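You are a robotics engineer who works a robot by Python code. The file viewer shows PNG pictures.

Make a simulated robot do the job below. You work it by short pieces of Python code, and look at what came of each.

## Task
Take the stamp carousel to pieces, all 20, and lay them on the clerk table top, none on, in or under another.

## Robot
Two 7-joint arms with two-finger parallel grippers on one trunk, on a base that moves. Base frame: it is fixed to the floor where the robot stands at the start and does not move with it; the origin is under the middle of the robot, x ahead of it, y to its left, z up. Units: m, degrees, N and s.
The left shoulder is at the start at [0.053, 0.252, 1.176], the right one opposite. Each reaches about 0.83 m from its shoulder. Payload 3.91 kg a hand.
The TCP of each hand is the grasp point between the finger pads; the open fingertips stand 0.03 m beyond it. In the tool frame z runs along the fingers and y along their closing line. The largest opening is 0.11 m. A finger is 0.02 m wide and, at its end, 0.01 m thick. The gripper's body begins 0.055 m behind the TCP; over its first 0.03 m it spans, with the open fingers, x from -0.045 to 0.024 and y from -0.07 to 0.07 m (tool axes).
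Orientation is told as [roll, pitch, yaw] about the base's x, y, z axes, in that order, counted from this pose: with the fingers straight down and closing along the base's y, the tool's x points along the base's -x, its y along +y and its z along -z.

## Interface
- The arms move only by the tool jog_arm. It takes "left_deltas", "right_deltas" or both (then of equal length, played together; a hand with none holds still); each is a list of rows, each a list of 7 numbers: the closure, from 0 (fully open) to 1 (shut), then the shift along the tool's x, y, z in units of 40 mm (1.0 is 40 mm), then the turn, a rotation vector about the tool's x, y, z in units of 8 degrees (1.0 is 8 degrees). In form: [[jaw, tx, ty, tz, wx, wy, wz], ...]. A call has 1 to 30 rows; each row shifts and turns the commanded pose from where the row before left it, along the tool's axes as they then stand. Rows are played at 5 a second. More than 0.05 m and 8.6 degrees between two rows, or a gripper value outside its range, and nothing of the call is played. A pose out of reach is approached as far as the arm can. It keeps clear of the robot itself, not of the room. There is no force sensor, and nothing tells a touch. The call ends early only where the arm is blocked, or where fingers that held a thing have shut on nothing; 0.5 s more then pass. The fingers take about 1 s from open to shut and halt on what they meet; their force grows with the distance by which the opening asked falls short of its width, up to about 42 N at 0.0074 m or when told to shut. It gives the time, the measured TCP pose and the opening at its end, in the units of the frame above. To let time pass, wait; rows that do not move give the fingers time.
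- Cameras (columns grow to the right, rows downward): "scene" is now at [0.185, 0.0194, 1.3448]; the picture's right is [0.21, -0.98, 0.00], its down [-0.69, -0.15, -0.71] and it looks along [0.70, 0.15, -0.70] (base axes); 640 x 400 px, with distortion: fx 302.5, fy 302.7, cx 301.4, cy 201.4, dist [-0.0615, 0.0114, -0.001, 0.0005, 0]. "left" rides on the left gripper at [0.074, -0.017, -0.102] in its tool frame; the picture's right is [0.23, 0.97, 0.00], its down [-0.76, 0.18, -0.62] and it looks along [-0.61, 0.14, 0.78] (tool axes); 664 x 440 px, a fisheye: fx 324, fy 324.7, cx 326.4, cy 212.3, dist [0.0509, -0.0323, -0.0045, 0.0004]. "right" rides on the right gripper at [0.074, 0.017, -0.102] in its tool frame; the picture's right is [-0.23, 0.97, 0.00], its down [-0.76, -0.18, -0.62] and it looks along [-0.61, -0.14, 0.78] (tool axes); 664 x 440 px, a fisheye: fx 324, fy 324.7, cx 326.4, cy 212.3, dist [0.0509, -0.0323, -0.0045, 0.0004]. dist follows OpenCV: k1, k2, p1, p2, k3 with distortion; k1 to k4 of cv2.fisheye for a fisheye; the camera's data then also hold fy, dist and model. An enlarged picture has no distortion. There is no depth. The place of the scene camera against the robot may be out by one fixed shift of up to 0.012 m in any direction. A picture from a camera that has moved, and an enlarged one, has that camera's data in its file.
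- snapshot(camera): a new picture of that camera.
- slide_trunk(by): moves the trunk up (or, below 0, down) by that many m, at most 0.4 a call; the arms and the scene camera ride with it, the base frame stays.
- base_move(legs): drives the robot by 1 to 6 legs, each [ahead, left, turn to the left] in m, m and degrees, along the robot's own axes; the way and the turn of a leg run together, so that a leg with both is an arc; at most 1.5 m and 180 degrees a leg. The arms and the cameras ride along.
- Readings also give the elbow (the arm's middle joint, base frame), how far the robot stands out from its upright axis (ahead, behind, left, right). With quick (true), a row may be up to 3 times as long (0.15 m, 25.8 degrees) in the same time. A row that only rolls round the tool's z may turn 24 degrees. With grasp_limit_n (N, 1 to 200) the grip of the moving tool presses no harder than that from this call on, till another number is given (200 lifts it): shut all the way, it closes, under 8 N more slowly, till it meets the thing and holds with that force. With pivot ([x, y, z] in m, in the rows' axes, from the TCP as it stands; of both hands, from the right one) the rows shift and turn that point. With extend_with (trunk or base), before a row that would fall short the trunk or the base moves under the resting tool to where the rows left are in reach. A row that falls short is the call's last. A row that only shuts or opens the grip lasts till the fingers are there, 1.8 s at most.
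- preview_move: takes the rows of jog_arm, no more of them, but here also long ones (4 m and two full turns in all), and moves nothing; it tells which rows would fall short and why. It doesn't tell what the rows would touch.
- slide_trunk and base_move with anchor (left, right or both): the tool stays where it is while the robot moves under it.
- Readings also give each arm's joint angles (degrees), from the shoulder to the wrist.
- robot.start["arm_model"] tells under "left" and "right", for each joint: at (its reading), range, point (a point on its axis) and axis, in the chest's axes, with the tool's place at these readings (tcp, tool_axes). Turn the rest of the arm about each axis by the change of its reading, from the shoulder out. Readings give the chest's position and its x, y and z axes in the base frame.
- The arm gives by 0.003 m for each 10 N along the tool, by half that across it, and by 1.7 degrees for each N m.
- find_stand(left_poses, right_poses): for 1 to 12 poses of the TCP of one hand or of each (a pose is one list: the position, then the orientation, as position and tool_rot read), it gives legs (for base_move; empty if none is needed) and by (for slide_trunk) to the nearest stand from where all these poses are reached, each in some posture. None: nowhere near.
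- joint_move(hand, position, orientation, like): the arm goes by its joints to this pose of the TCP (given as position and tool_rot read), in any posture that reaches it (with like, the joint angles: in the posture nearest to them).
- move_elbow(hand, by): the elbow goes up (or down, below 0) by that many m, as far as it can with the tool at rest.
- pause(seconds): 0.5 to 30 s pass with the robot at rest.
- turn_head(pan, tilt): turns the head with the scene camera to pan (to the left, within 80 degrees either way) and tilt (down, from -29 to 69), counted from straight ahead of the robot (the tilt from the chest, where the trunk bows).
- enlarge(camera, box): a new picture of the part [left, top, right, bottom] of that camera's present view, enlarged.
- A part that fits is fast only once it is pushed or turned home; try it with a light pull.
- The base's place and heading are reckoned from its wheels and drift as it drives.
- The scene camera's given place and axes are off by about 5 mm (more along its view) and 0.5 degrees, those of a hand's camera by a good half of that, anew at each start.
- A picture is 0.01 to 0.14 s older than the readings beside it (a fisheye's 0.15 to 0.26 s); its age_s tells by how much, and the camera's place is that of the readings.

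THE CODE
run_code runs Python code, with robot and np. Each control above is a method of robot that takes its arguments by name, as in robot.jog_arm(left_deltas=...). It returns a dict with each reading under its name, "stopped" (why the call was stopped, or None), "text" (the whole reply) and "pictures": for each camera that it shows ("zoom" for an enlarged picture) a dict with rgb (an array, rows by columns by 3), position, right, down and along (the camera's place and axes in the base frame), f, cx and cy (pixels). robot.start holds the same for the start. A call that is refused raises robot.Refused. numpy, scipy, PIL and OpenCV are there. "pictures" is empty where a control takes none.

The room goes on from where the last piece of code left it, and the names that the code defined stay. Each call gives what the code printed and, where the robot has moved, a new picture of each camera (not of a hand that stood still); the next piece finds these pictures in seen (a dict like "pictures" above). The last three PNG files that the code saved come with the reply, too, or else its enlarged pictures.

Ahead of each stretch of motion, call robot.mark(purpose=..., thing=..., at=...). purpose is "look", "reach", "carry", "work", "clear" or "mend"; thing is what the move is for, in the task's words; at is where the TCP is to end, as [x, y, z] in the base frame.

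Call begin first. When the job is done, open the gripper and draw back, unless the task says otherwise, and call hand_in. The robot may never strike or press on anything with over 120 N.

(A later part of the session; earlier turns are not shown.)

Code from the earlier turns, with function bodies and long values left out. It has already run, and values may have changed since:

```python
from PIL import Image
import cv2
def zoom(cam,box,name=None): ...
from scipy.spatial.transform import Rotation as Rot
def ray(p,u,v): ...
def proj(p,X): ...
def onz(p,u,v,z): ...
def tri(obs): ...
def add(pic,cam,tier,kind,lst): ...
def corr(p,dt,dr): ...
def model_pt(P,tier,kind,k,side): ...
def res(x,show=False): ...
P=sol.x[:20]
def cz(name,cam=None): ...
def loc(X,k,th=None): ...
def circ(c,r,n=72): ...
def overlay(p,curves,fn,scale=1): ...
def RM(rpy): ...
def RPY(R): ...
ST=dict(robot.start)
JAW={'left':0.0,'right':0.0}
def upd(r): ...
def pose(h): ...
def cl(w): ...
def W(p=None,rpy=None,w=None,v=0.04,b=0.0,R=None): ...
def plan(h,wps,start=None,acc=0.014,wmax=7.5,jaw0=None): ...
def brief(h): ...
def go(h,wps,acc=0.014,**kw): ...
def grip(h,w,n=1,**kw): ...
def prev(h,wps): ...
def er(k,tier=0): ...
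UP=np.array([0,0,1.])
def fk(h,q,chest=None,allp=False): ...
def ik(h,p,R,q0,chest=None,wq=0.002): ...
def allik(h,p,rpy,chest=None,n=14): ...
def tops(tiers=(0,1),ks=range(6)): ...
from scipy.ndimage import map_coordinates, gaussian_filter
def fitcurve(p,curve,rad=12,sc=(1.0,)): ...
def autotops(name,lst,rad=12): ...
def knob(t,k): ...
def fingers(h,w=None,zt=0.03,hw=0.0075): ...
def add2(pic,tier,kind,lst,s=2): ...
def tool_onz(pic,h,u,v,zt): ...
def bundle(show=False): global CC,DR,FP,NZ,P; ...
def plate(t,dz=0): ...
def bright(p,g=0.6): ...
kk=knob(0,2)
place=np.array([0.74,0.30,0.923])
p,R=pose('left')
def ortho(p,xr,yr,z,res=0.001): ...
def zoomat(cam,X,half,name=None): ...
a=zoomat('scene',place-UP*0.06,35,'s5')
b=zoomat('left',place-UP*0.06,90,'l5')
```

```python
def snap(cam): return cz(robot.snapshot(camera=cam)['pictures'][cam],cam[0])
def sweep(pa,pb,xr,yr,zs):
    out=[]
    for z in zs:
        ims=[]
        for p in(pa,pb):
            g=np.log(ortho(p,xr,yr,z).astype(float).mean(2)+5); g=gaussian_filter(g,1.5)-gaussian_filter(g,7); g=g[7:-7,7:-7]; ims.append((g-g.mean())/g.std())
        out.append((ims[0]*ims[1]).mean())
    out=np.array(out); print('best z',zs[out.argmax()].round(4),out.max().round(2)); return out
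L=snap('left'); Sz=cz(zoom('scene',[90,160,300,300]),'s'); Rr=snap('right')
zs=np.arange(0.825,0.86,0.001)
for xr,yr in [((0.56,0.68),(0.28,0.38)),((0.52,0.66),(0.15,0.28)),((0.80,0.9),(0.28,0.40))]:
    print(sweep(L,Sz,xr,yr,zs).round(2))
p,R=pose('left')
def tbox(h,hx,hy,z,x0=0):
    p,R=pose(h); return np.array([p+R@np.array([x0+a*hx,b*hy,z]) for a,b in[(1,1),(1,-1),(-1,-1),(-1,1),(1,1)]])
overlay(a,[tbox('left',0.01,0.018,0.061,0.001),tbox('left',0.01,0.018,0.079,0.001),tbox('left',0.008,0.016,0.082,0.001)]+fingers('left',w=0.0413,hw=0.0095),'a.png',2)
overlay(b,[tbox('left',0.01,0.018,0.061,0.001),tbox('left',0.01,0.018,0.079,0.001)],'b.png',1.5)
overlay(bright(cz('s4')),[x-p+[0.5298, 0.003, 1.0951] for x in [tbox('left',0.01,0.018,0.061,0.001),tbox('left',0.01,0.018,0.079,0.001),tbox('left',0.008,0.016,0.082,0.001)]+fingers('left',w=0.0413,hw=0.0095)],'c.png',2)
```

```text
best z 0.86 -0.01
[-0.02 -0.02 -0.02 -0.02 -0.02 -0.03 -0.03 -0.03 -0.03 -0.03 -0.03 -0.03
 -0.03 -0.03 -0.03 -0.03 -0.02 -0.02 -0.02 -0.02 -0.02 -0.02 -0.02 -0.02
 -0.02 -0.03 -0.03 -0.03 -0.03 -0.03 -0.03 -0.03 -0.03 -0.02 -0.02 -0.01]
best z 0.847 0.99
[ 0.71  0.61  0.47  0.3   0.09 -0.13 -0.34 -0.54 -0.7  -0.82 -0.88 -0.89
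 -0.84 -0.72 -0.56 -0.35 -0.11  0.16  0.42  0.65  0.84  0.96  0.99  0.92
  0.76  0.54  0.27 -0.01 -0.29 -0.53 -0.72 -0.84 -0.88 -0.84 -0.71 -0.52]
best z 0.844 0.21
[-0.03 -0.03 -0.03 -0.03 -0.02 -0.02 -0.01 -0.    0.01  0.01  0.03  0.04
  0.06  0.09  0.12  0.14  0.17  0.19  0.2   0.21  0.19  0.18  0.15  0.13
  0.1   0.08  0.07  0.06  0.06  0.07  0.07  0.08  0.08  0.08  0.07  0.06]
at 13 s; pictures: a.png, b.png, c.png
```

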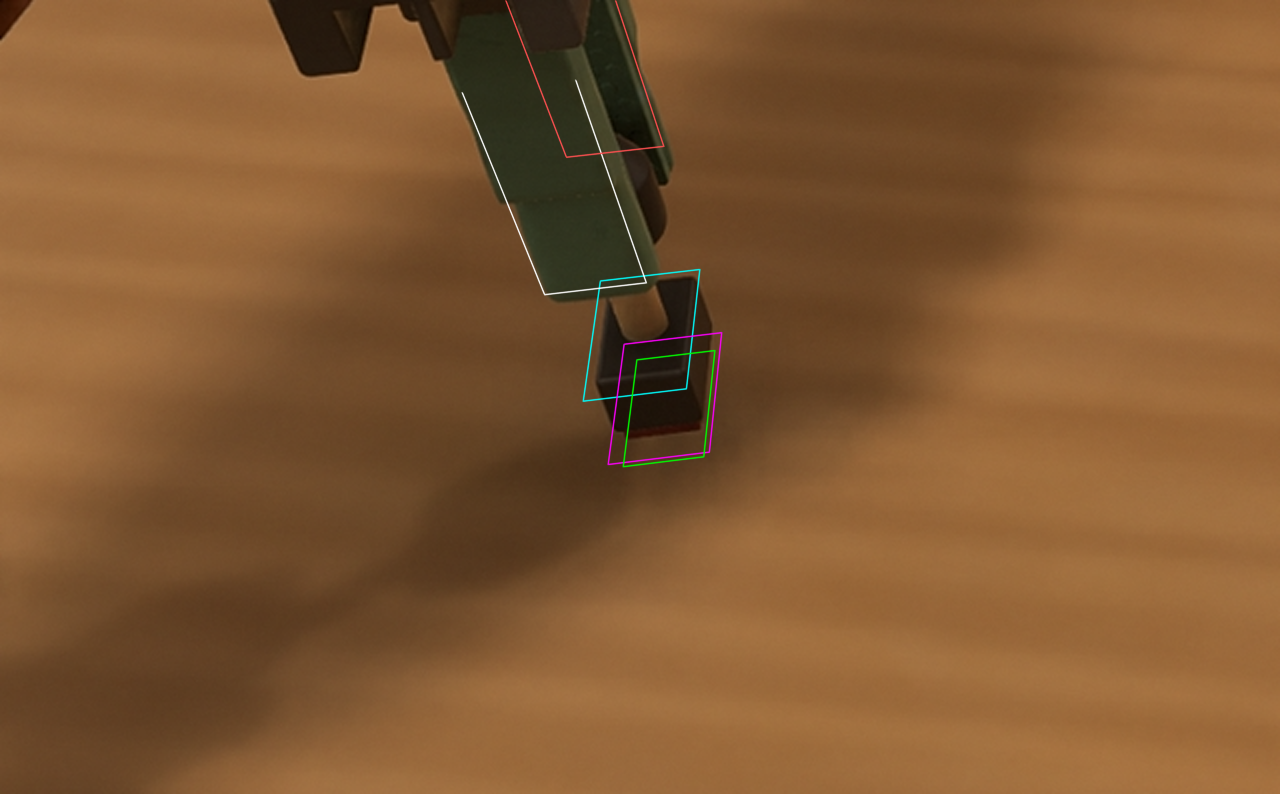

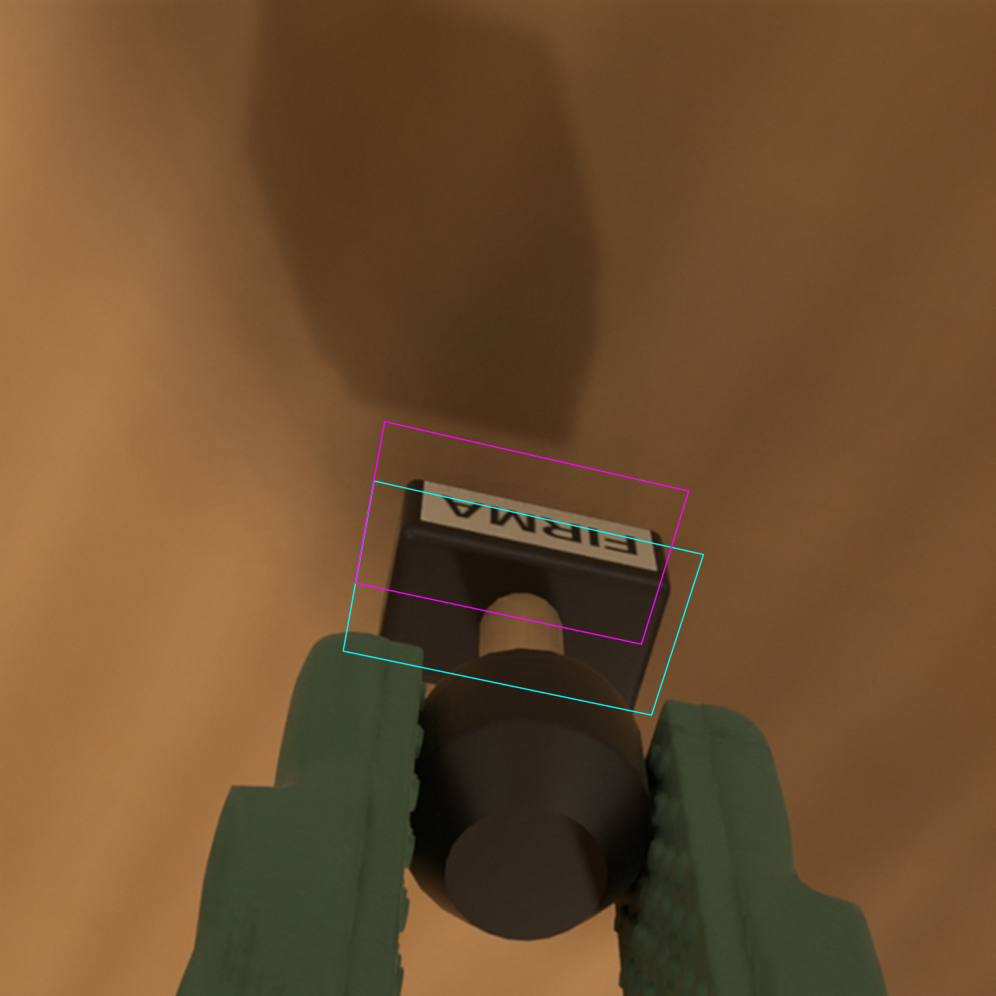

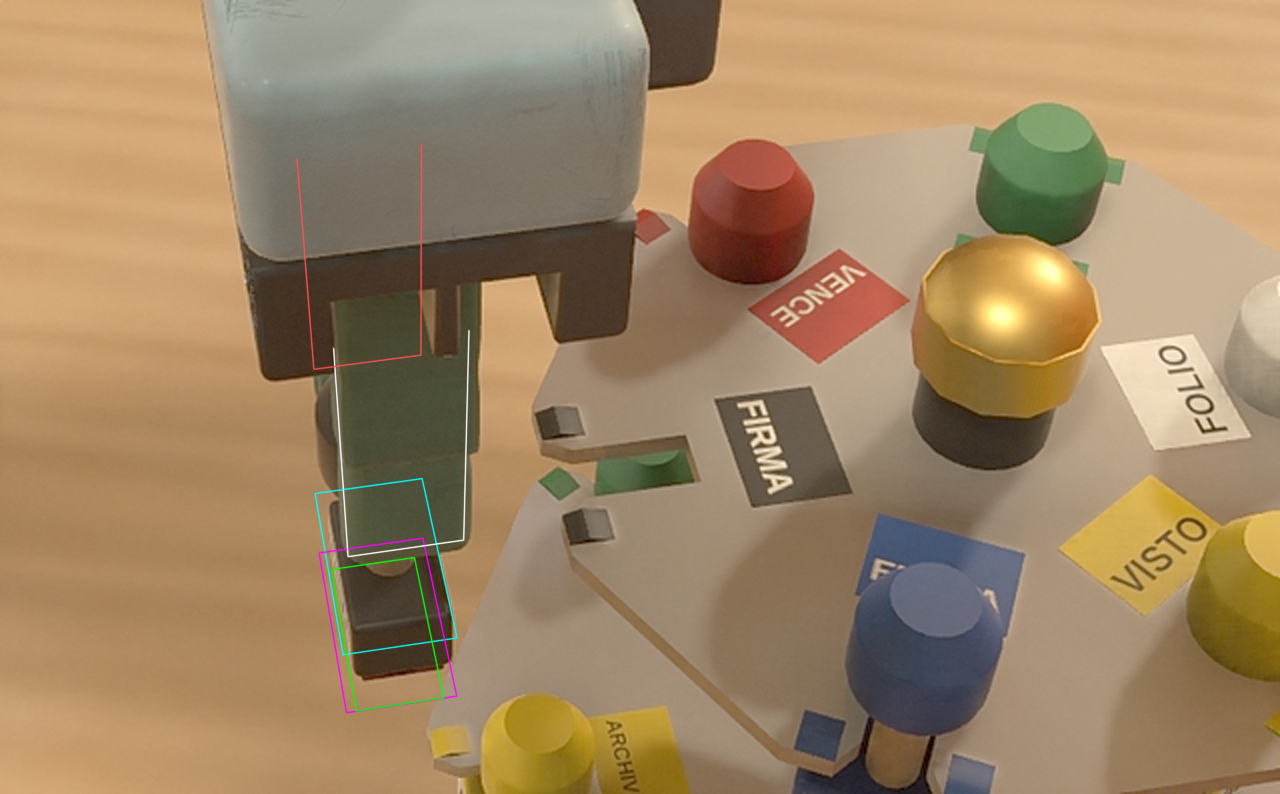

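```python
p,R=pose('left')
go('left',[W([p[0],p[1],0.9228],v=0.006)])
a=zoomat('scene',place-UP*0.06,35,'s5'); b=zoomat('left',place-UP*0.06,90,'l5')
```

```text
3 rows t=14.2 left p=[0.7399, 0.3008, 0.9236] rot=[0.2, 0.1, -68.1] w=0.0213 q=[106.6, 41.4, -89.9, 61.2, 87.7, -84.2, -47.9] elbow=[0.4448, 0.3771, 1.1463] err [-0.0001  0.0001  0.0008]
at 14 s; pictures: scene, left, 077_zoom.png, 079_zoom.png
```

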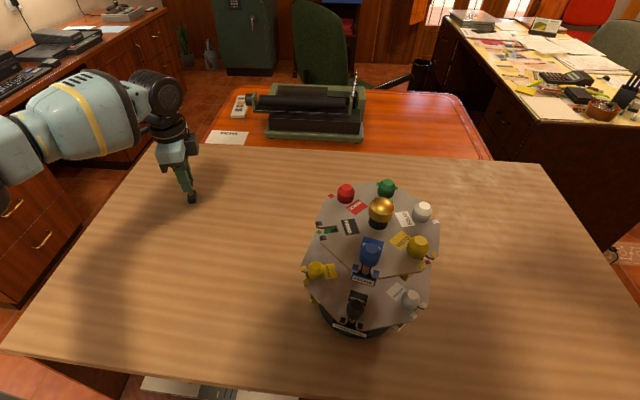

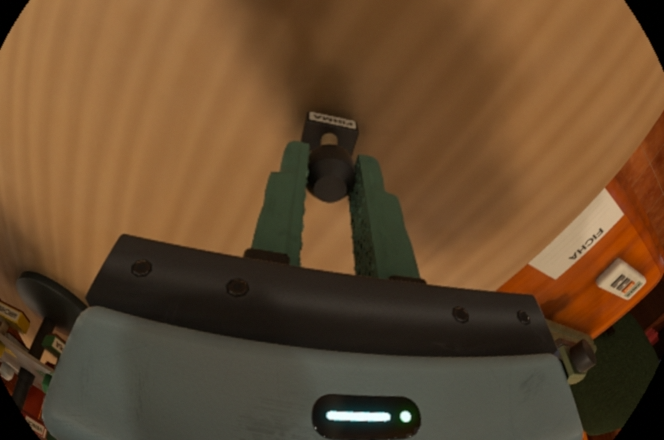

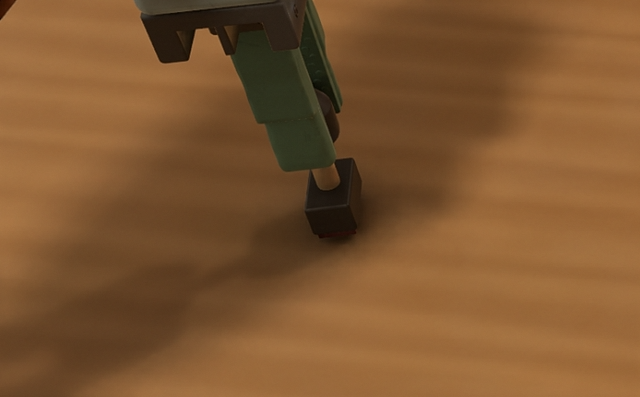

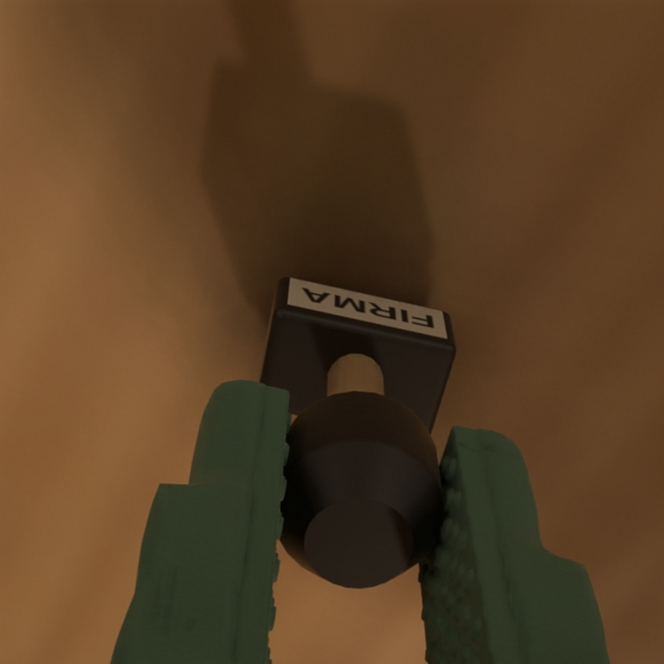

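```python
import json,os
im=Image.open('070_zoom.png'); print(im.info)
def load(fn):
    im=Image.open(fn); d=json.loads(list(im.info.values())[0]); d={k:(np.array(v) if isinstance(v,list) else v) for k,v in d.items()}; d['rgb']=np.array(im.convert('RGB')); return d
try:
    b0=cz(load('070_zoom.png'),'l')
    for zt in(0.840,0.843,0.846):
        S1=onz(b0,400,165,zt); S2=onz(b,434,243,zt); T1=onz(b0,368,25,zt); T2=onz(b,402,103,zt); l=(T1-T2)/0.013
        hs=np.arange(0,0.015,0.0001); e=[np.linalg.norm((onz(b,451,315,zt+h)+h*l-S2)[:2]) for h in hs]
        e2=[np.linalg.norm((onz(b,455,349,zt+h+.012)+(h+.012)*l-T2)[:2]) for h in hs]
        print(zt,l,(S1-S2)/0.013,hs[np.argmin(e)],min(e),hs[np.argmin(e2)]+.012)
except Exception as ex: print(ex)
L2=snap('left')
for xr,yr in [((0.52,0.66),(0.15,0.28)),((0.56,0.68),(0.28,0.38)),((0.80,0.9),(0.34,0.44))]:
    sweep(L,L2,xr,yr,zs); sweep(L2,Rr,xr,yr,zs)
```

```text
Traceback (most recent call last):
  File "code26", line 3, in <module>
    im=Image.open('070_zoom.png'); print(im.info)
FileNotFoundError: [Errno 2] No such file or directory: '070_zoom.png'
at 14 s; pictures: none, as the robot has not moved
```

```python
b0=dict(b); b0['position']=b['position']+UP*0.013; b0['cx']=b['cx']-8; b0['cy']=b['cy']+41
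for zt in(0.840,0.843,0.846):
    S1=onz(b0,400,165,zt); S2=onz(b,434,243,zt); T1=onz(b0,368,25,zt); T2=onz(b,402,103,zt); l=(T1-T2)/0.013
    hs=np.arange(0,0.015,0.0001); e=[np.linalg.norm((onz(b,451,315,zt+h)+h*l-S2)[:2]) for h in hs]
    e2=[np.linalg.norm((onz(b,455,349,zt+h+.012)+(h+.012)*l-T2)[:2]) for h in hs]
    print(zt,l,(S1-S2)/0.013,hs[np.argmin(e)],min(e),hs[np.argmin(e2)]+.012)
L2=snap('left')
for xr,yr in [((0.52,0.66),(0.15,0.28)),((0.56,0.68),(0.28,0.38)),((0.80,0.9),(0.34,0.44))]:
    sweep(L,L2,xr,yr,zs); sweep(L2,Rr,xr,yr,zs); sweep(L2,Sz,xr,yr,zs)
print(os.getcwd() if 'os' in dir() else '', os.listdir('.')[:20])
```

```text
0.84 [-0.9096  0.7509  0.    ] [-0.9907  0.8191  0.    ] 0.008400000000000001 0.00021116007137169233 0.0264
0.843 [-0.8933  0.7372  0.    ] [-0.9717  0.8031  0.    ] 0.008400000000000001 0.00020865567490795437 0.0263
0.846 [-0.877   0.7235  0.    ] [-0.9527  0.7872  0.    ] 0.008400000000000001 0.000213633859123609 0.0262
best z 0.831 0.93
best z 0.843 0.97
best z 0.845 0.99
best z 0.826 0.78
best z 0.86 0.04
best z 0.86 0.02
best z 0.825 0.94
best z 0.855 0.16
best z 0.842 0.1
/workdir/runs/start0 ['l1.png', 'now.json', '.link', 'r1.png', 'l2.png', '.new', 'a.png', '.mark', 'c.png', '.shown', 's2.png', 's1.png', 'printed.txt', 'pics', 'b.png']
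at 14 s; pictures: none, as the robot has not moved
```

```python
p,R=pose('left')
go('left',[W([p[0],p[1],0.9180],v=0.004)])
a=zoomat('scene',place-UP*0.06,35,'s6'); b2=zoomat('left',place-UP*0.0656,90,'l6')
```

```text
2 rows t=14.9 left p=[0.74, 0.3003, 0.9234] rot=[0.2, 0.1, -68.0] w=0.0214 q=[106.4, 41.2, -89.8, 60.9, 87.6, -84.1, -47.9] elbow=[0.4426, 0.3805, 1.1461] err [ 0.0001 -0.0005  0.0054]
time: 14.9
left_position: [0.74, 0.3003, 0.9234]
left_tool_rot: [0.2, 0.1, -68.0]
left_grip_width: 0.0214
left_joint angles: [106.4, 41.2, -89.8, 60.9, 87.6, -84.1, -47.9]
left_elbow: [0.4426, 0.3805, 1.1461]
right_position: [0.4976, -0.2805, 1.3232]
right_tool_rot: [0.0, 0.0, -0.2]
right_grip_width: 0.1098
right_joint angles: [4.8, 146.7, 52.5, 96.5, -34.6, 97.8, -133.3]
right_elbow: [0.2818, -0.4857, 1.4449]
left joints allow a turn about the tool's z of: [120.0, -220.0]
trunk travel left (down, up): [-0.436, 0.079]
robot x, y, heading: [0.1255, -0.0695, -0.4]
stands out: [0.68, 0.28, 0.511, 0.496]
chest position: [0.1538, -0.0722, 1.1829]
chest axes: [[0.9225, -0.0034, -0.386], [0.0038, 1.0, 0.0004], [0.386, -0.0019, 0.9225]]
head pan, tilt: [12.1, 44.7]
Traceback (most recent call last):
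  File "code28", line 3, in <module>
    go('left',[W([p[0],p[1],0.9180],v=0.004)])
    ~~^^^^^^^^^^^^^^^^^^^^^^^^^^^^^^^^^^^^^^^^
  File "code9", line 58, in go
    if np.linalg.norm(e)>0.004: print(r['text']); raise RuntimeError('off target')
                                                  ^^^^^^^^^^^^^^^^^^^^^^^^^^^^^^^^
RuntimeError: off target
at 15 s; pictures: scene
```

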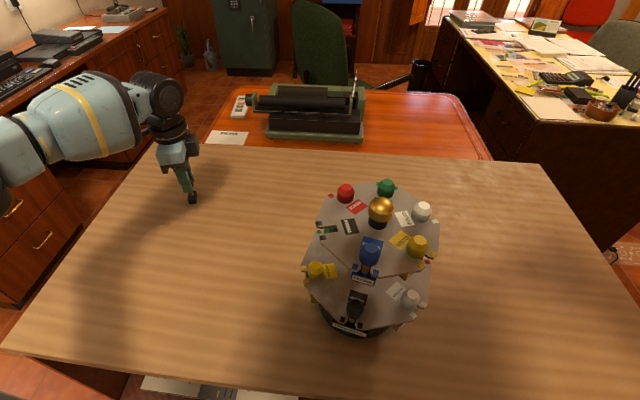

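```python
robot.mark(purpose='clear',thing='FIRMA stamp',at=[0.74,0.30,0.98])
r=upd(robot.jog_arm(left_deltas=[[1,0,0,-0.1,0,0,0],[cl(0.044),0,0,0,0,0,0]])); JAW['left']=cl(0.044); print(brief('left'))
a=zoomat('scene',place-UP*0.06,35,'s6'); b2=zoomat('left',place-UP*0.06,90,'l6')
print(os.listdir('pics')[-5:])
```

```text
t=15.8 left p=[0.7402, 0.2993, 0.9217] rot=[0.2, 0.0, -68.0] w=0.0439 q=[106.2, 41.4, -89.8, 61.4, 87.4, -83.8, -47.6] elbow=[0.4411, 0.3742, 1.1411]
['068_zoom.json', '060_left.png', '000_right.json', '086_zoom.png', '085_scene.json']
at 16 s; pictures: scene, left, 086_zoom.png, 088_zoom.png
```

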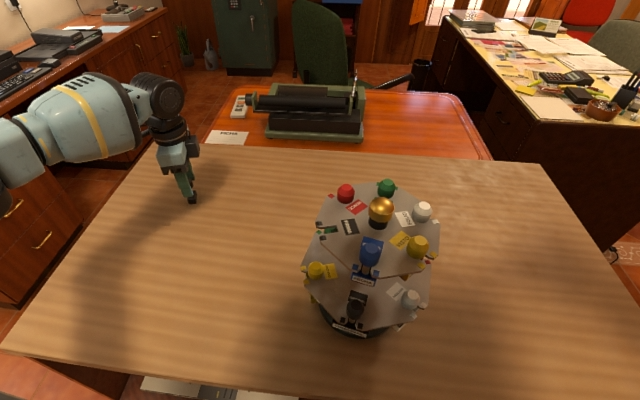

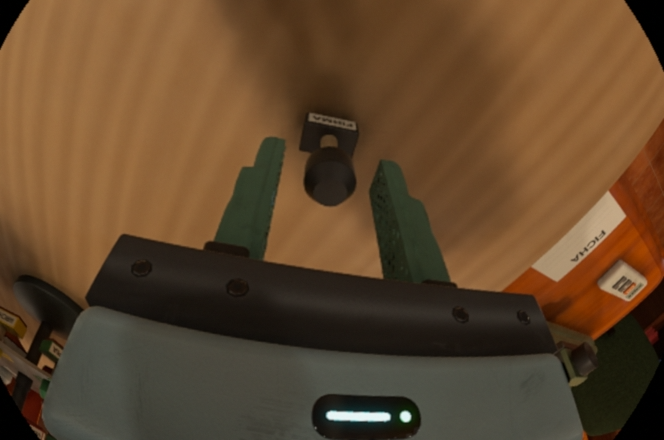

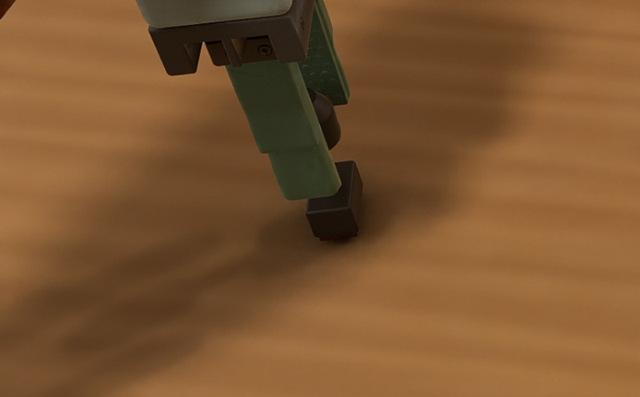

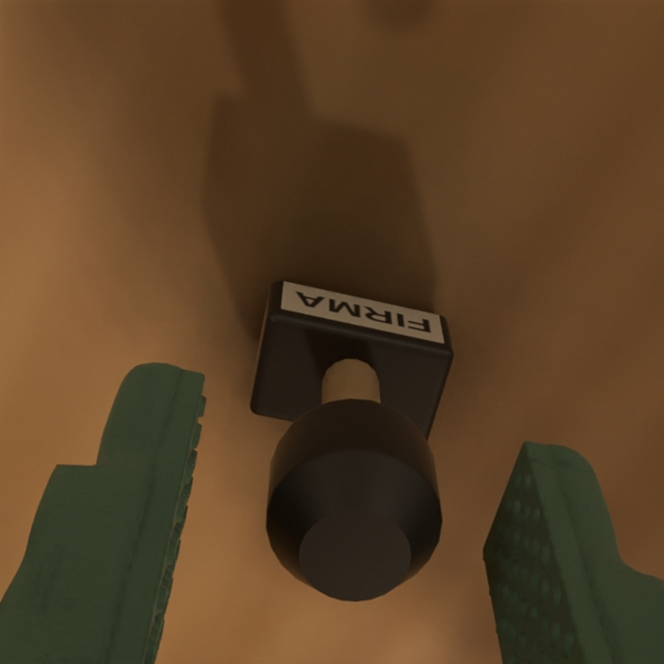

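```python
ZT=0.8462
CMD={h:pose(h) for h in('left','right')}
CMD['left']=(np.array([0.7400,0.3000,0.9218]),RM([0.15,0.05,-68.05]))
def cyl(c,r,z0,z1): return (np.array(c[:2],float),r,z0,z1)
OBS={'base':cyl(P,0.075,ZT,ZT+0.018),'post':cyl(P,0.016,ZT,1.088),'t0':cyl(P,0.083,1.044,1.052),'t1':cyl(P,0.103,0.946,0.954)}
for t in(0,1):
    for k in range(6): OBS[(t,k)]=cyl(knob(t,k),0.012,knob(t,k)[2]-0.064,knob(t,k)[2])
def boxpts(x0,x1,y0,y1,z0,z1,s=0.01):
    g=[np.linspace(a,b,max(2,int(np.ceil(abs(b-a)/s))+1)) for a,b in((x0,x1),(y0,y1),(z0,z1))]
    return np.stack(np.meshgrid(*g),-1).reshape(-1,3)
def handpts(h,w):
    cy=-0.017 if h=='left' else 0.017; L=[boxpts(-0.045,0.024,-0.07,0.07,-0.085,-0.055),boxpts(-0.05,0.04,-0.07,0.07,-0.15,-0.085),boxpts(0.05,0.11,cy-0.03,cy+0.03,-0.15,-0.085),boxpts(-0.05,0.05,-0.05,0.05,-0.24,-0.15,0.02)]
    for s in(-1,1): L+=[boxpts(-0.01,0.01,s*w/2,s*(w/2+0.01),0.012,0.031,0.005),boxpts(-0.011,0.011,s*w/2,s*(w/2+0.018),-0.055,0.012,0.007)]
    return np.concatenate(L)
def clear(h,traj,rows,held=None,skip=(),w=None):
    best={}
    for i,((p,R),row) in enumerate(zip(traj,rows)):
        for f in((0.5,1) if i else (1,)):
            pp=p if f==1 else (p+traj[i-1][0])/2
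            for nm,pts in(('hand',handpts(h,w or max(0.022,0.11*(1-row[0])))),('held',held)):
                if pts is None: continue
                X=pp+pts@R.T
                for k,(c,r,z0,z1) in list(OBS.items())+[('table',(np.zeros(2),9,0,ZT))]:
                    if k in skip: continue
                    dr=np.linalg.norm(X[:,:2]-c,axis=1)-r; dz=np.maximum(z0-X[:,2],X[:,2]-z1)
                    d=(np.hypot(np.maximum(dr,0),np.maximum(dz,0))+np.minimum(np.maximum(dr,dz),0)).min()
                    if d<best.get((nm,k),(9,))[0]: best[(nm,k)]=(round(float(d),4),i)
    print('close:',{k:v for k,v in best.items() if v[0]<0.015},'of',len(rows)); return min(v[0] for v in best.values())
def run(h,rows,traj,free=True,tol=0.005,**kw):
    for i in range(0,len(rows),30):
        r=upd(robot.jog_arm(**{h+'_deltas':rows[i:i+30]},**kw)); JAW[h]=rows[i:i+30][-1][0]
        if r['stopped']: CMD[h]=pose(h); print('STOPPED',r['text']); raise RuntimeError('stopped')
    p,R=traj[-1]; pm,Rm=pose(h); e=pm-p; ew=Rot.from_matrix(Rm@R.T).as_rotvec()
    CMD[h]=(p+0.2*e,Rot.from_rotvec(0.2*ew).as_matrix()@R) if free and np.linalg.norm(e)<tol else (p,R)
    print(len(rows),'rows',brief(h),'err',e.round(4))
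    if np.linalg.norm(e)>tol: print(r['text']); raise RuntimeError('off target')
    return r
def go(h,wps,acc=0.014,held=None,skip=(),free=True,settle=0,tol=0.005,minc=-0.002,dry=False,**kw):
    rows,traj=plan(h,wps,start=CMD[h],acc=acc)
    c=clear(h,traj,rows,held,skip,w=(ST[h+'_grip_width'] if held is not None else None))
    t=robot.preview_move(**{h+'_deltas':rows[:30]})['text']
    if dry or 'every row' not in t or c<minc:
        print(t,c)
        if dry: return
        raise RuntimeError('not played')
    return run(h,rows+[[rows[-1][0],0,0,0,0,0,0]]*settle,traj,free,tol,**kw)
def gpos(t,k): return np.r_[knob(t,k)[:2]+[-0.0005,0],knob(t,k)[2]+0.013]
def check(h,t,k):
    g=knob(t,k); b=zoomat(h,g-UP*0.01,100)
    p,R=pose(h); overlay(bright(b),[circ(p+R@[0,0,p[2]-g[2]],0.0069),circ(g,0.0069)]+plate(t),'a.png')
def reach(h,t,k,yaw,name,via=[],up=0.06):
    p,R=CMD[h]; g=gpos(t,k)
    robot.mark(purpose='reach',thing=name+' stamp',at=list(g))
    go(h,[W(p+UP*0.09,b=0.055)]+via+[W(g+UP*up,[0,0,yaw],b=0.04),W(g+UP*0.015,v=0.025,b=0.002),W(g,v=0.008)],settle=1)
    check(h,t,k)
OBS.pop((0,2)); OBS['FIRMA']=cyl([0.74,0.30],0.012,ZT,ZT+0.064)
reach('left',0,1,-128,'VENCE')
```

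```text
close: {('hand', 't0'): (0.0016, 17), ('hand', (0, 0)): (0.0093, 17), ('hand', (0, 1)): (0.0096, 15), ('hand', 'FIRMA'): (0.0099, 0)} of 18
19 rows t=19.7 left p=[0.6085, -0.0516, 1.0851] rot=[0.1, -0.2, -128.0] w=0.0437 q=[120.6, 14.5, -83.5, 88.1, 97.5, -98.5, -53.2] elbow=[0.5021, 0.2369, 1.223] err [0.0007 0.0004 0.0005]
at 20 s; pictures: scene, left, a.png
```

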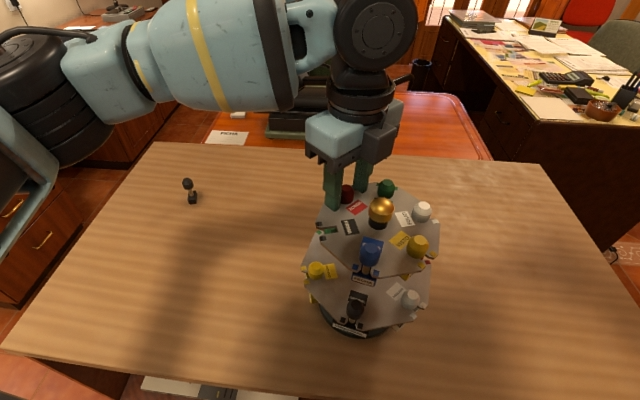

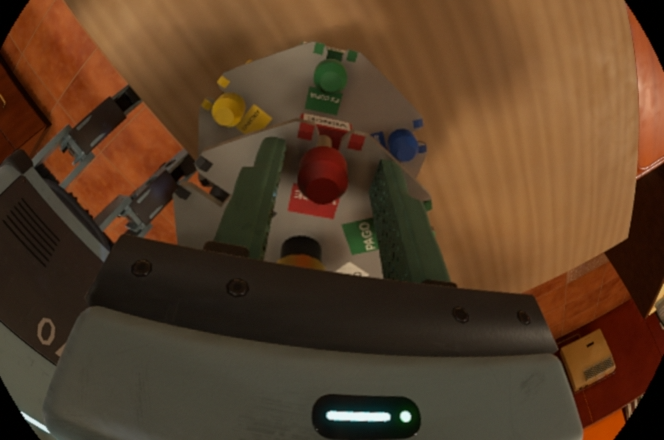

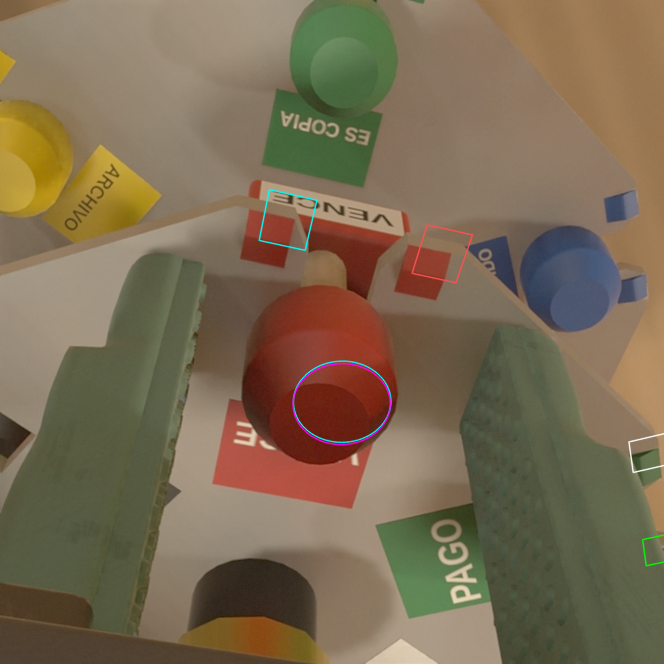

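```python
def rect_edges(c,e,tt,a,b,n=6):
    pts=[];tan=[]
    s=np.linspace(-0.8,0.8,n)
    for sg in(-1,1):
        pts+=[c+sg*a*e+x*b*tt for x in s]; tan+=[tt]*n
        pts+=[c+sg*b*tt+x*a*e for x in s]; tan+=[e]*n
    return pts,tan
def tier_edges(t):
    pts=[];tan=[]; c0=np.r_[P[:2],0]
    for k in range(6):
        e=er(k,t); tt=np.cross(UP,e)
        for s in(-1,1):
            a,b=rect_edges(model_pt(P,t,'nub',k,s),e,tt,0.0036,0.0031,4); pts+=a;tan+=b
        a,b=rect_edges(c0+e*(P[3+6*t]-0.0212)+UP*P[7+6*t],e,tt,0.0096,0.0125,10); pts+=a;tan+=b
    return np.array(pts),np.array(tan)
def fit3(p,pts,tan,rad=0.006,rot=False):
    img=np.log(p['rgb'].astype(float)+10); H,Wd=img.shape[:2]
    uv=proj(p,pts); m=(uv[:,0]>5)&(uv[:,0]<Wd-5)&(uv[:,1]>5)&(uv[:,1]<H-5); pts=pts[m];tan=tan[m];uv=uv[m]
    t=proj(p,pts+tan*1e-4)-uv; n=np.stack([t[:,1],-t[:,0]],1); n/=np.linalg.norm(n,axis=1)[:,None]
    J=[(proj(p,pts+d*1e-4)-uv)/1e-4 for d in np.eye(3)]+[(proj(p,pts+np.cross(UP,pts-np.r_[P[:2],0])*1e-4/0.07)-uv)/1e-4]
    J=np.stack(J,0); d=np.zeros(4); ppm=np.linalg.norm(J[:2],axis=2).mean()/1000
    for step,N in((rad/5,5),(rad/15,3),(rad/45,3)):
        sg=max(1,step*1000*ppm*0.45); g=gaussian_filter(img,(sg,sg,0)); gy,gx=np.gradient(g,axis=(0,1))
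        D=d+np.mgrid[-N:N+1,-N:N+1,-N:N+1,(-N if rot else 0):(N+1 if rot else 1)].reshape(4,-1).T*step
        base=proj(p,pts+d[:3]+np.cross(UP,pts-np.r_[P[:2],0])*d[3]/0.07)
        Q=base[None]+np.einsum('ak,knj->anj',D-d,J); u=np.clip(Q[...,0].round().astype(int),0,Wd-1); v=np.clip(Q[...,1].round().astype(int),0,H-1)
        a=np.linalg.norm(gx[v,u]*n[None,:,0,None]+gy[v,u]*n[None,:,1,None],axis=2)*sg
        S=np.tanh(a/0.35).mean(1); d=D[S.argmax()]
    return d,S.max()
def check(h,t,k,rot=False):
    g=knob(t,k); b=zoomat(h,g-UP*0.02,125); p,R=pose(h)
    pts,tan=tier_edges(t); d,s=fit3(b,pts,tan,rot=rot)
    dd=d[:3]+np.cross(UP,g-np.r_[P[:2],0])*d[3]/0.07
    off=g+dd+UP*0.013-p
    print('model shift',d,round(s,2),'-> move',off,'tool',R.T@off)
    im=bright(b); pr=pts+d[:3]+np.cross(UP,pts-np.r_[P[:2],0])*d[3]/0.07
    for u,v in proj(b,pr): cv2.circle(im['rgb'],(int(round(u)),int(round(v))),1,(0,255,0),-1)
    overlay(im,[circ(p+R@[0,0,0.013],0.0069),circ(g+dd,0.0069)],'a.png'); return off
off=check('left',0,1)
b=zoomat('left',knob(1,1),125); print('lower',fit3(b,*tier_edges(1)))
s=cz(zoom('scene',[300,175,445,340]),'s'); print('scene',fit3(s,*tier_edges(0)),fit3(s,*tier_edges(1)))
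print('old',fit3(cz('s1'),*tier_edges(0)),fit3(cz('l3'),*tier_edges(0)))
```

```text
model shift [-0.0035 -0.0004  0.0021  0.    ] 0.29 -> move [-0.0037 -0.0008  0.0016] tool [-0.0029 -0.0024 -0.0016]
lower (array([-0.0039, -0.0004,  0.0016,  0.    ]), np.float64(0.3136201956793271))
scene (array([-0.0012,  0.0016,  0.0004,  0.    ]), np.float64(0.5082127845672417)) (array([-0.0007,  0.0012, -0.0008,  0.    ]), np.float64(0.3764305920880765))
old (array([ 0.0004,  0.0005, -0.0008,  0.    ]), np.float64(0.5229055506292802)) (array([-0.0004,  0.0009,  0.    ,  0.    ]), np.float64(0.31197189260540953))
at 20 s; pictures: a.png
```

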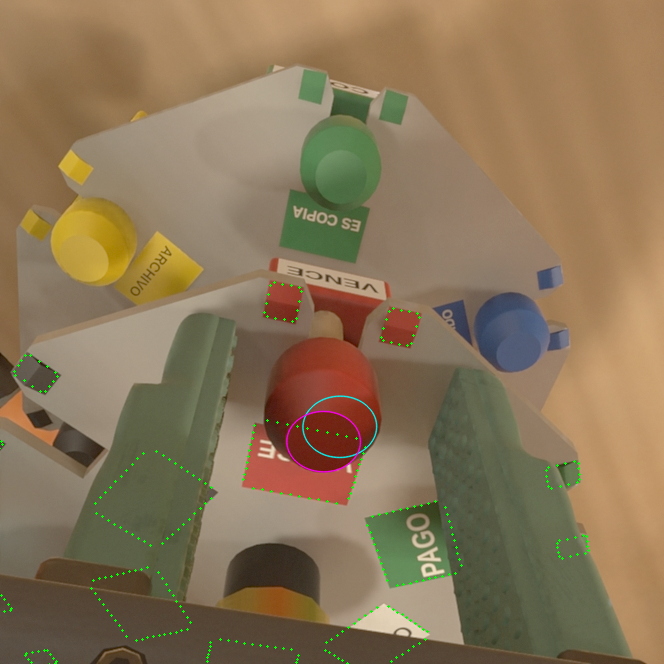

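```python
PLACED={'FIRMA':np.array([0.74,0.30])}
def take(h,t,k,name,off,xy,via=[],yaw=None,out=0.05,far=0.09,over=0.09):
    p,R=CMD[h]; o=np.r_[off[:2],0]; depth=0.013-off[2]
    rows=[];traj=[]
    if np.linalg.norm(o)>0.001: rows.append([cl(0.038)]+list(map(float,R.T@o/0.04))+[0,0,0]); p=p+o
    rows.append([1,0,0,0,0,0,0]); run(h,rows,[(p,R)],grasp_limit_n=18)
    if not 0.019<ST[h+'_grip_width']<0.026: raise RuntimeError('bad grip')
    pl=np.r_[xy,0.9084+depth]
    robot.mark(purpose='carry',thing=name+' stamp',at=list(pl))
    OBS.pop((t,k),None)
    e=R.T@er(k); tt=np.cross([0,0,1],e); held=np.array([a*0.011*e+b*(0.028 if t else 0.019)*tt+[0,0,z] for a in(-1,1) for b in(-1,0,1) for z in(depth+0.044,depth+0.0625)])
    q=p+UP*0.009
    go(h,[W(q,v=0.008,b=0.003),W(q+er(k)*0.032,v=0.012,b=0.002),W(q+er(k)*far,b=0.04)]+via+[W(pl+UP*over,None if yaw is None else [0,0,yaw],b=0.06),W(pl+UP*0.012,v=0.03,b=0.002),W(pl,v=0.005)],held=held,free=False,minc=-0.002)
    if not 0.019<ST[h+'_grip_width']<0.026: raise RuntimeError('lost')
    robot.mark(purpose='clear',thing=name+' stamp',at=list(pl+UP*0.05))
    grip(h,0.044); OBS[name]=cyl(xy,0.012,ZT,ZT+0.064); PLACED[name]=np.array(xy)
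    zoomat('scene',pl-UP*0.05,35)
take('left',0,1,'VENCE',off,[0.745,0.215])
```

```text
2 rows t=21.4 left p=[0.6046, -0.053, 1.0847] rot=[0.0, -0.1, -128.1] w=0.0215 q=[120.5, 14.5, -83.3, 88.8, 97.6, -98.7, -52.6] elbow=[0.501, 0.2346, 1.2255] err [ 0.0004 -0.0003  0.    ]
close: {('hand', 't0'): (0.0072, 0), ('held', 't0'): (0.0057, 1), ('held', 'table'): (-0.0003, 17)} of 18
18 rows t=25.3 left p=[0.7456, 0.2149, 0.9237] rot=[0.1, 0.1, -128.0] w=0.0215 q=[105.7, 34.0, -88.9, 63.3, 86.1, -84.9, -98.4] elbow=[0.4655, 0.3421, 1.1426] err [ 0.0006 -0.0001  0.0039]
grip left 0.0437 [0.7454, 0.2159, 0.9185] None
at 26 s; pictures: scene, left, 105_zoom.png
```

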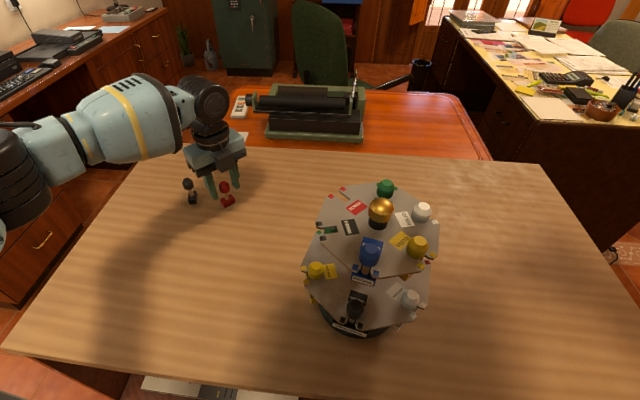

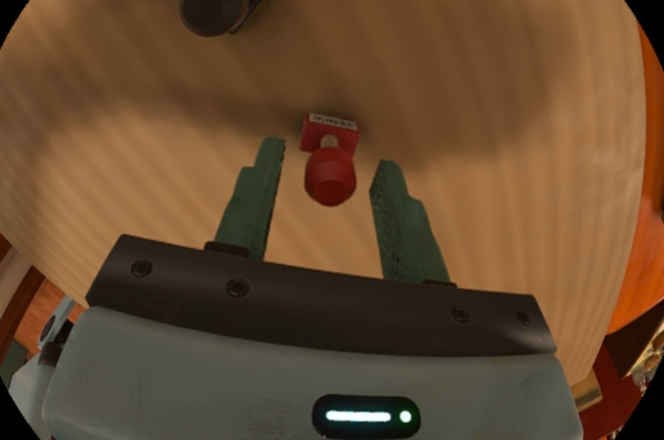

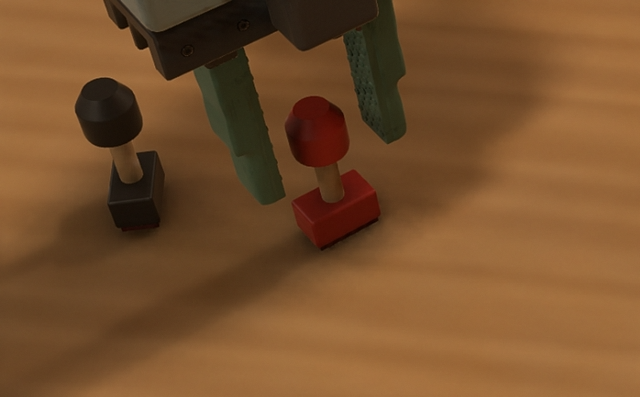

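```python
import inspect
ZP=0.9108
def take(h,t,k,name,off,xy,via=[],yaw=None,far=0.09,over=0.09):
    p,R=CMD[h]; o=np.r_[off[:2],0]; depth=0.013-off[2]
    rows=[]
    if np.linalg.norm(o)>0.0012: rows.append([cl(0.038)]+list(map(float,R.T@o/0.04))+[0,0,0]); p=p+o
    rows.append([1,0,0,0,0,0,0]); run(h,rows,[(p,R)],grasp_limit_n=18)
    if not 0.019<ST[h+'_grip_width']<0.026: raise RuntimeError('bad grip')
    carry(h,t,k,name,depth,xy,via,yaw,far,over)
def carry(h,t,k,name,depth,xy,via=[],yaw=None,far=0.09,over=0.09):
    p,R=CMD[h]; pl=np.r_[xy,ZP+depth]
    robot.mark(purpose='carry',thing=name+' stamp',at=list(pl))
    OBS.pop((t,k),None)
    e=R.T@er(k,t); tt=np.cross([0,0,1],e); held=np.array([a*0.011*e+b*(0.028 if t else 0.019)*tt+[0,0,z] for a in(-1,1) for b in(-1,0,1) for z in(depth+0.044,depth+0.0625)])
    q=p+UP*0.009
    go(h,[W(q,v=0.008,b=0.003),W(q+er(k,t)*0.032,v=0.012,b=0.002),W(q+er(k,t)*far,b=0.04)]+via+[W(pl+UP*over,None if yaw is None else [0,0,yaw],b=0.06),W(pl+UP*0.012,v=0.03,b=0.002),W(pl,v=0.005)],held=held,free=False,minc=-0.002)
    if not 0.019<ST[h+'_grip_width']<0.026: raise RuntimeError('lost')
    robot.mark(purpose='clear',thing=name+' stamp',at=list(pl+UP*0.05))
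    grip(h,0.044); OBS[name]=cyl(xy,0.012,ZT,ZT+0.064); PLACED[name]=np.array(xy)
    zoomat('scene',pl-UP*0.05,35)
P[0]-=0.0025; P[[4,7,10,13,16]]+=0.0012
reach('left',0,0,-188,'PAGO',up=0.065)
off=check('left',0,0)
```

```text
close: {('hand', 't0'): (0.0028, 17), ('hand', (0, 0)): (0.0097, 17), ('hand', (0, 5)): (0.0069, 17), ('hand', 'VENCE'): (0.01, 1)} of 18
19 rows t=30.4 left p=[0.6277, -0.1063, 1.0855] rot=[0.1, -0.1, 172.1] w=0.0437 q=[120.5, 3.9, -83.7, 74.4, 96.0, -98.6, -116.1] elbow=[0.5054, 0.1731, 1.2274] err [ 0.0008  0.0001 -0.0003]
model shift [-0.0013  0.0019  0.0012  0.    ] 0.24 -> move [-0.0016  0.0018  0.0015] tool [-0.0018 -0.0015 -0.0015]
model shift [-0.0013  0.0019  0.0012  0.    ] 0.24 -> move [-0.0016  0.0018  0.0015] tool [-0.0018 -0.0015 -0.0015]
at 30 s; pictures: scene, left, a.png
```

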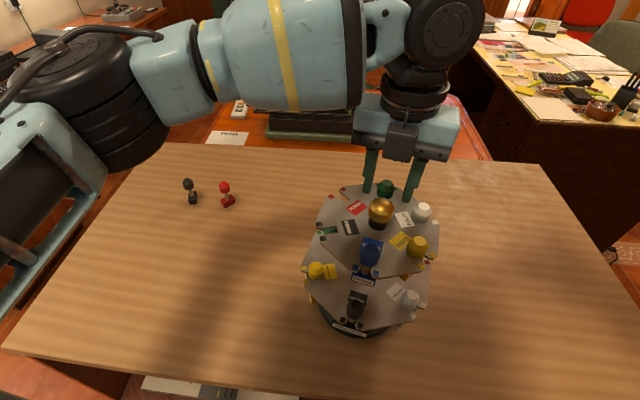

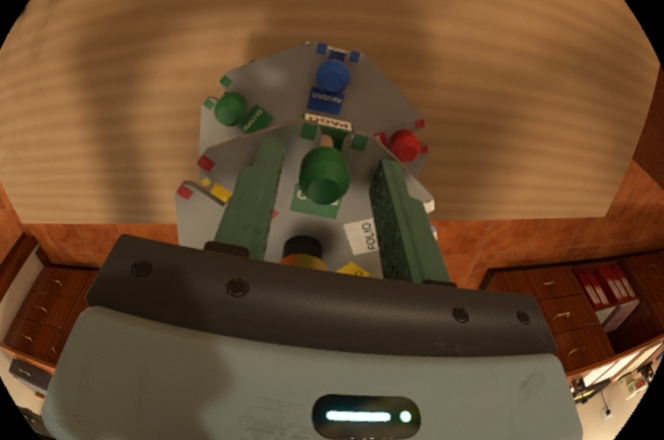

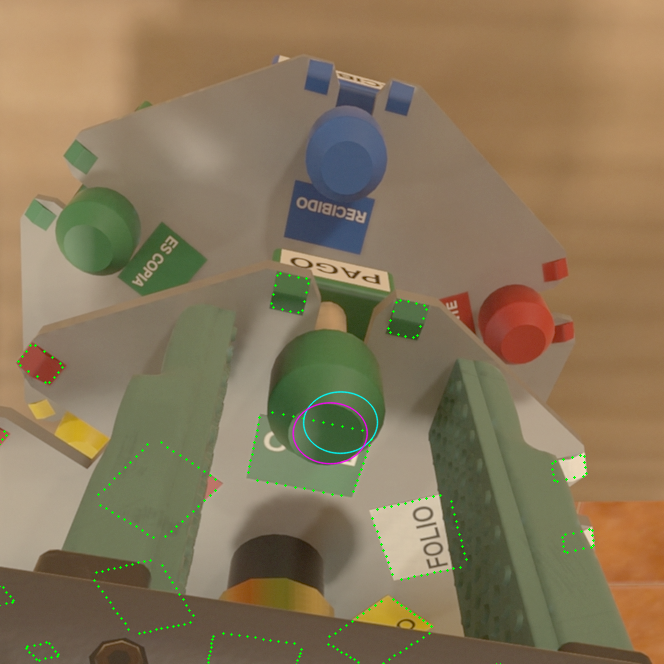

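```python
def reach(h,t,k,yaw,name,via=[],up=0.06,first=True):
    p,R=CMD[h]; g=gpos(t,k)+RM([0,0,yaw])@TB[h]
    robot.mark(purpose='reach',thing=name+' stamp',at=list(g))
    go(h,([W(p+UP*0.09,b=0.055)] if first else [])+via+[W(g+UP*up,[0,0,yaw],w=0.044,b=0.04),W(g+UP*0.015,v=0.025,b=0.002),W(g,v=0.008)],settle=1)
    return check(h,t,k)
TB={'left':np.array([-0.0015,-0.0015,-0.001]),'right':np.zeros(3)}
take('left',0,0,'PAGO',off,[0.75,0.13],yaw=-128,far=0.075,over=0.13)
```

```text
2 rows t=32.1 left p=[0.6246, -0.1048, 1.0861] rot=[0.1, -0.1, 172.0] w=0.0216 q=[120.5, 4.3, -83.6, 75.4, 96.0, -98.7, -115.8] elbow=[0.5043, 0.1763, 1.2282] err [-0.0009 -0.0002  0.0004]
close: {('hand', 't0'): (0.0084, 0), ('held', 't0'): (0.0047, 1), ('held', 'table'): (0.0021, 20)} of 21
21 rows t=36.6 left p=[0.7498, 0.1309, 0.9248] rot=[0.4, 0.1, -127.8] w=0.0216 q=[106.8, 24.8, -90.3, 61.5, 86.6, -84.7, -90.8] elbow=[0.4857, 0.2909, 1.142] err [-0.0002  0.0009  0.0025]
grip left 0.0439 [0.7505, 0.131, 0.9231] None
at 37 s; pictures: scene, left, 119_zoom.png
```

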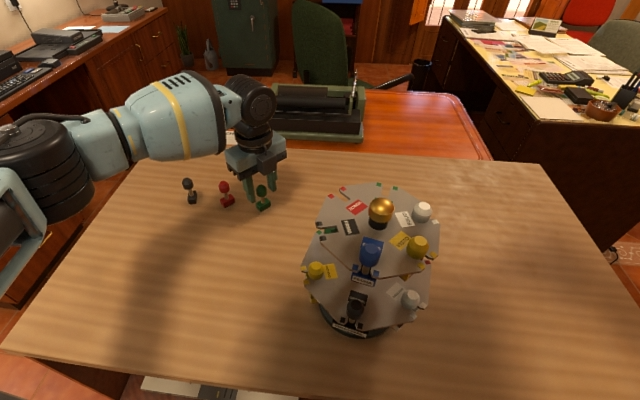

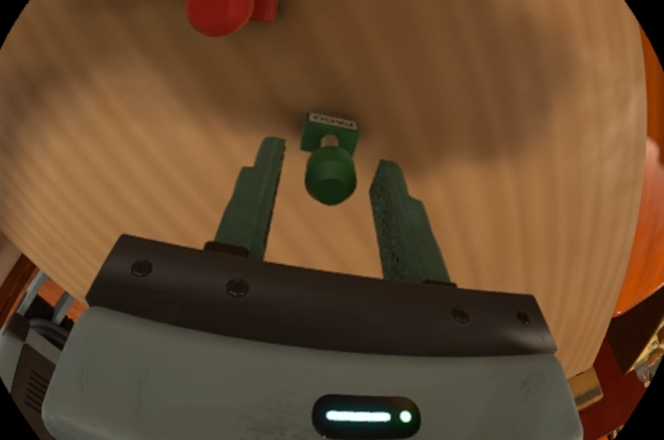

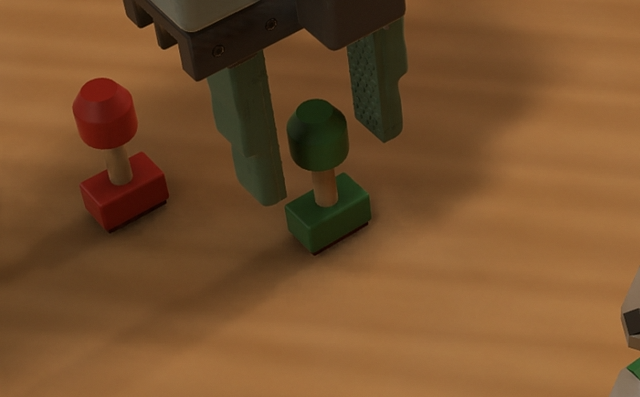

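```python
ZP=0.9118
p,R=CMD['left']; wait=np.array([0.62,0.16,0.965])
robot.mark(purpose='clear',thing='PAGO stamp',at=list(wait))
go('left',[W(p+UP*0.048,v=0.02,b=0.018),W(wait,[0,0,-30])],settle=1)
L=snap('left'); print(proj(L,[[P[0],P[1],z] for z in(0.85,0.95,1.05,1.09)]))
zoom('left',[0,150,150,400],'l7')
```

```text
close: {('hand', 'PAGO'): (0.01, 0)} of 18
19 rows t=41.3 left p=[0.6194, 0.1599, 0.965] rot=[0.4, -0.2, -29.9] w=0.0439 q=[108.8, 46.4, -88.4, 103.0, 86.8, -89.4, 26.8] elbow=[0.4245, 0.3997, 1.1586] err [-0.0006 -0.0001  0.    ]
[[ 52.0443 158.5931]
 [-10.9824 227.5493]
 [-65.7138 324.7487]
 [-75.1553 366.329 ]]
at 41 s; pictures: scene, left, 124_zoom.png
```

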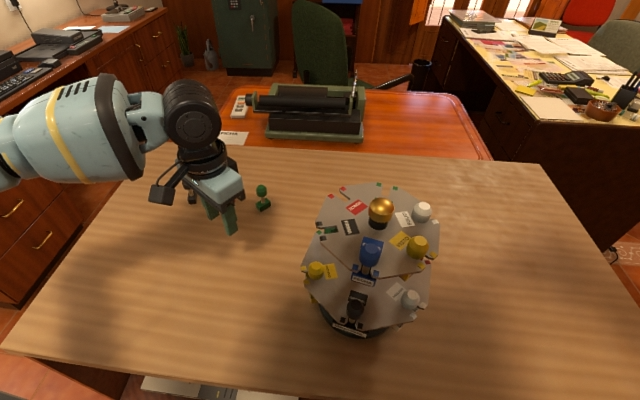

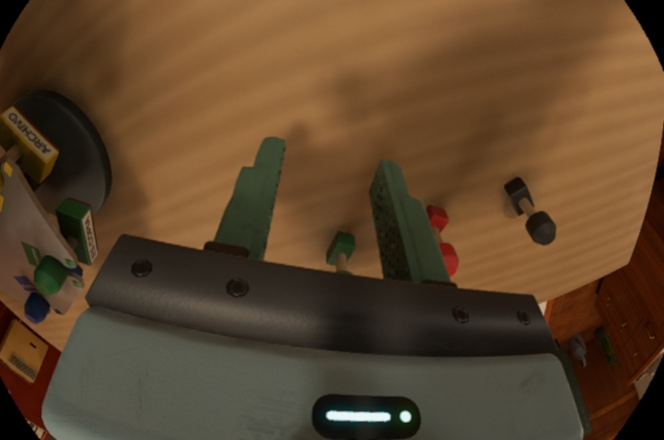

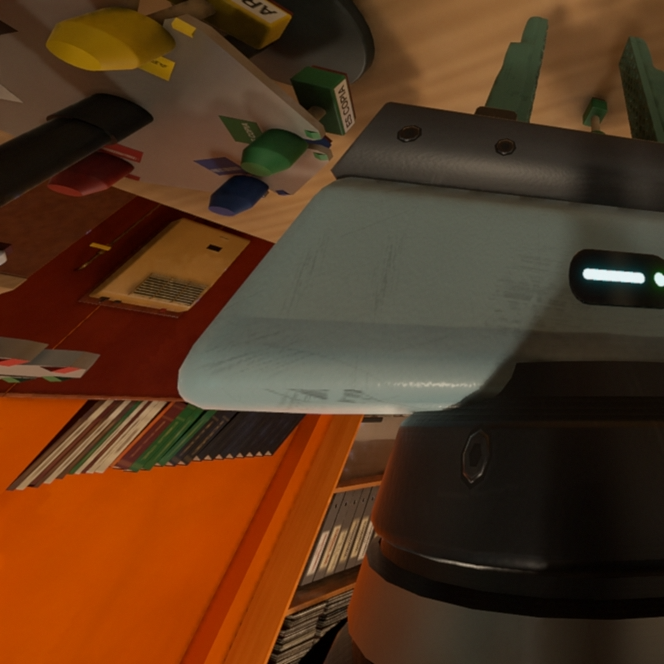

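```python
def virt(ps,X,f=1400,Wd=900,H=900):
    ps=ps if isinstance(ps,list) else [ps]
    o=np.array(ps[0]['position']); a=np.array(X)-o; a/=np.linalg.norm(a); r=np.cross(a,UP); r/=np.linalg.norm(r); d=np.cross(a,r)
    u,v=np.meshgrid(np.arange(Wd)-Wd/2,np.arange(H)-H/2); D=a+u[...,None]/f*r+v[...,None]/f*d
    out=np.zeros((H,Wd,3),np.uint8)
    for p in sorted(ps,key=lambda p:p['f']):
        zc=D@p['along']; U=(p['f']*(D@p['right'])/zc+p['cx']).astype(np.float32); V=(p['f']*(D@p['down'])/zc+p['cy']).astype(np.float32)
        m=(zc>0)&(U>1)&(V>1)&(U<p['rgb'].shape[1]-2)&(V<p['rgb'].shape[0]-2)
        out[m]=cv2.remap(p['rgb'],U,V,cv2.INTER_CUBIC)[m]
    return dict(rgb=out,position=o,right=r,down=d,along=a,f=f,cx=Wd/2,cy=H/2)
ps=[]
for box in([0,150,150,400],[0,100,60,440],[0,0,40,440],[0,150,20,300],[0,250,20,420],[0,90,120,260]):
    try: ps.append(cz(zoom('left',box),'l')); print(ps[-1]['f'],ps[-1]['cx'],ps[-1]['cy'])
    except Exception as ex: print(ex)
V=virt(ps,[P[0],P[1],0.98],f=1000); C0=np.r_[P[:2],0]
Image.fromarray(bright(V)['rgb']).save('a.png')
```

```text
271.8 582.6 81.0
244.6 524.3 139.4
154.8 331.8 331.8
909.5 1672.8 271.7
335.6 719.5 -55.8
691.6 1168.1 472.0
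at 41 s; pictures: a.png
```

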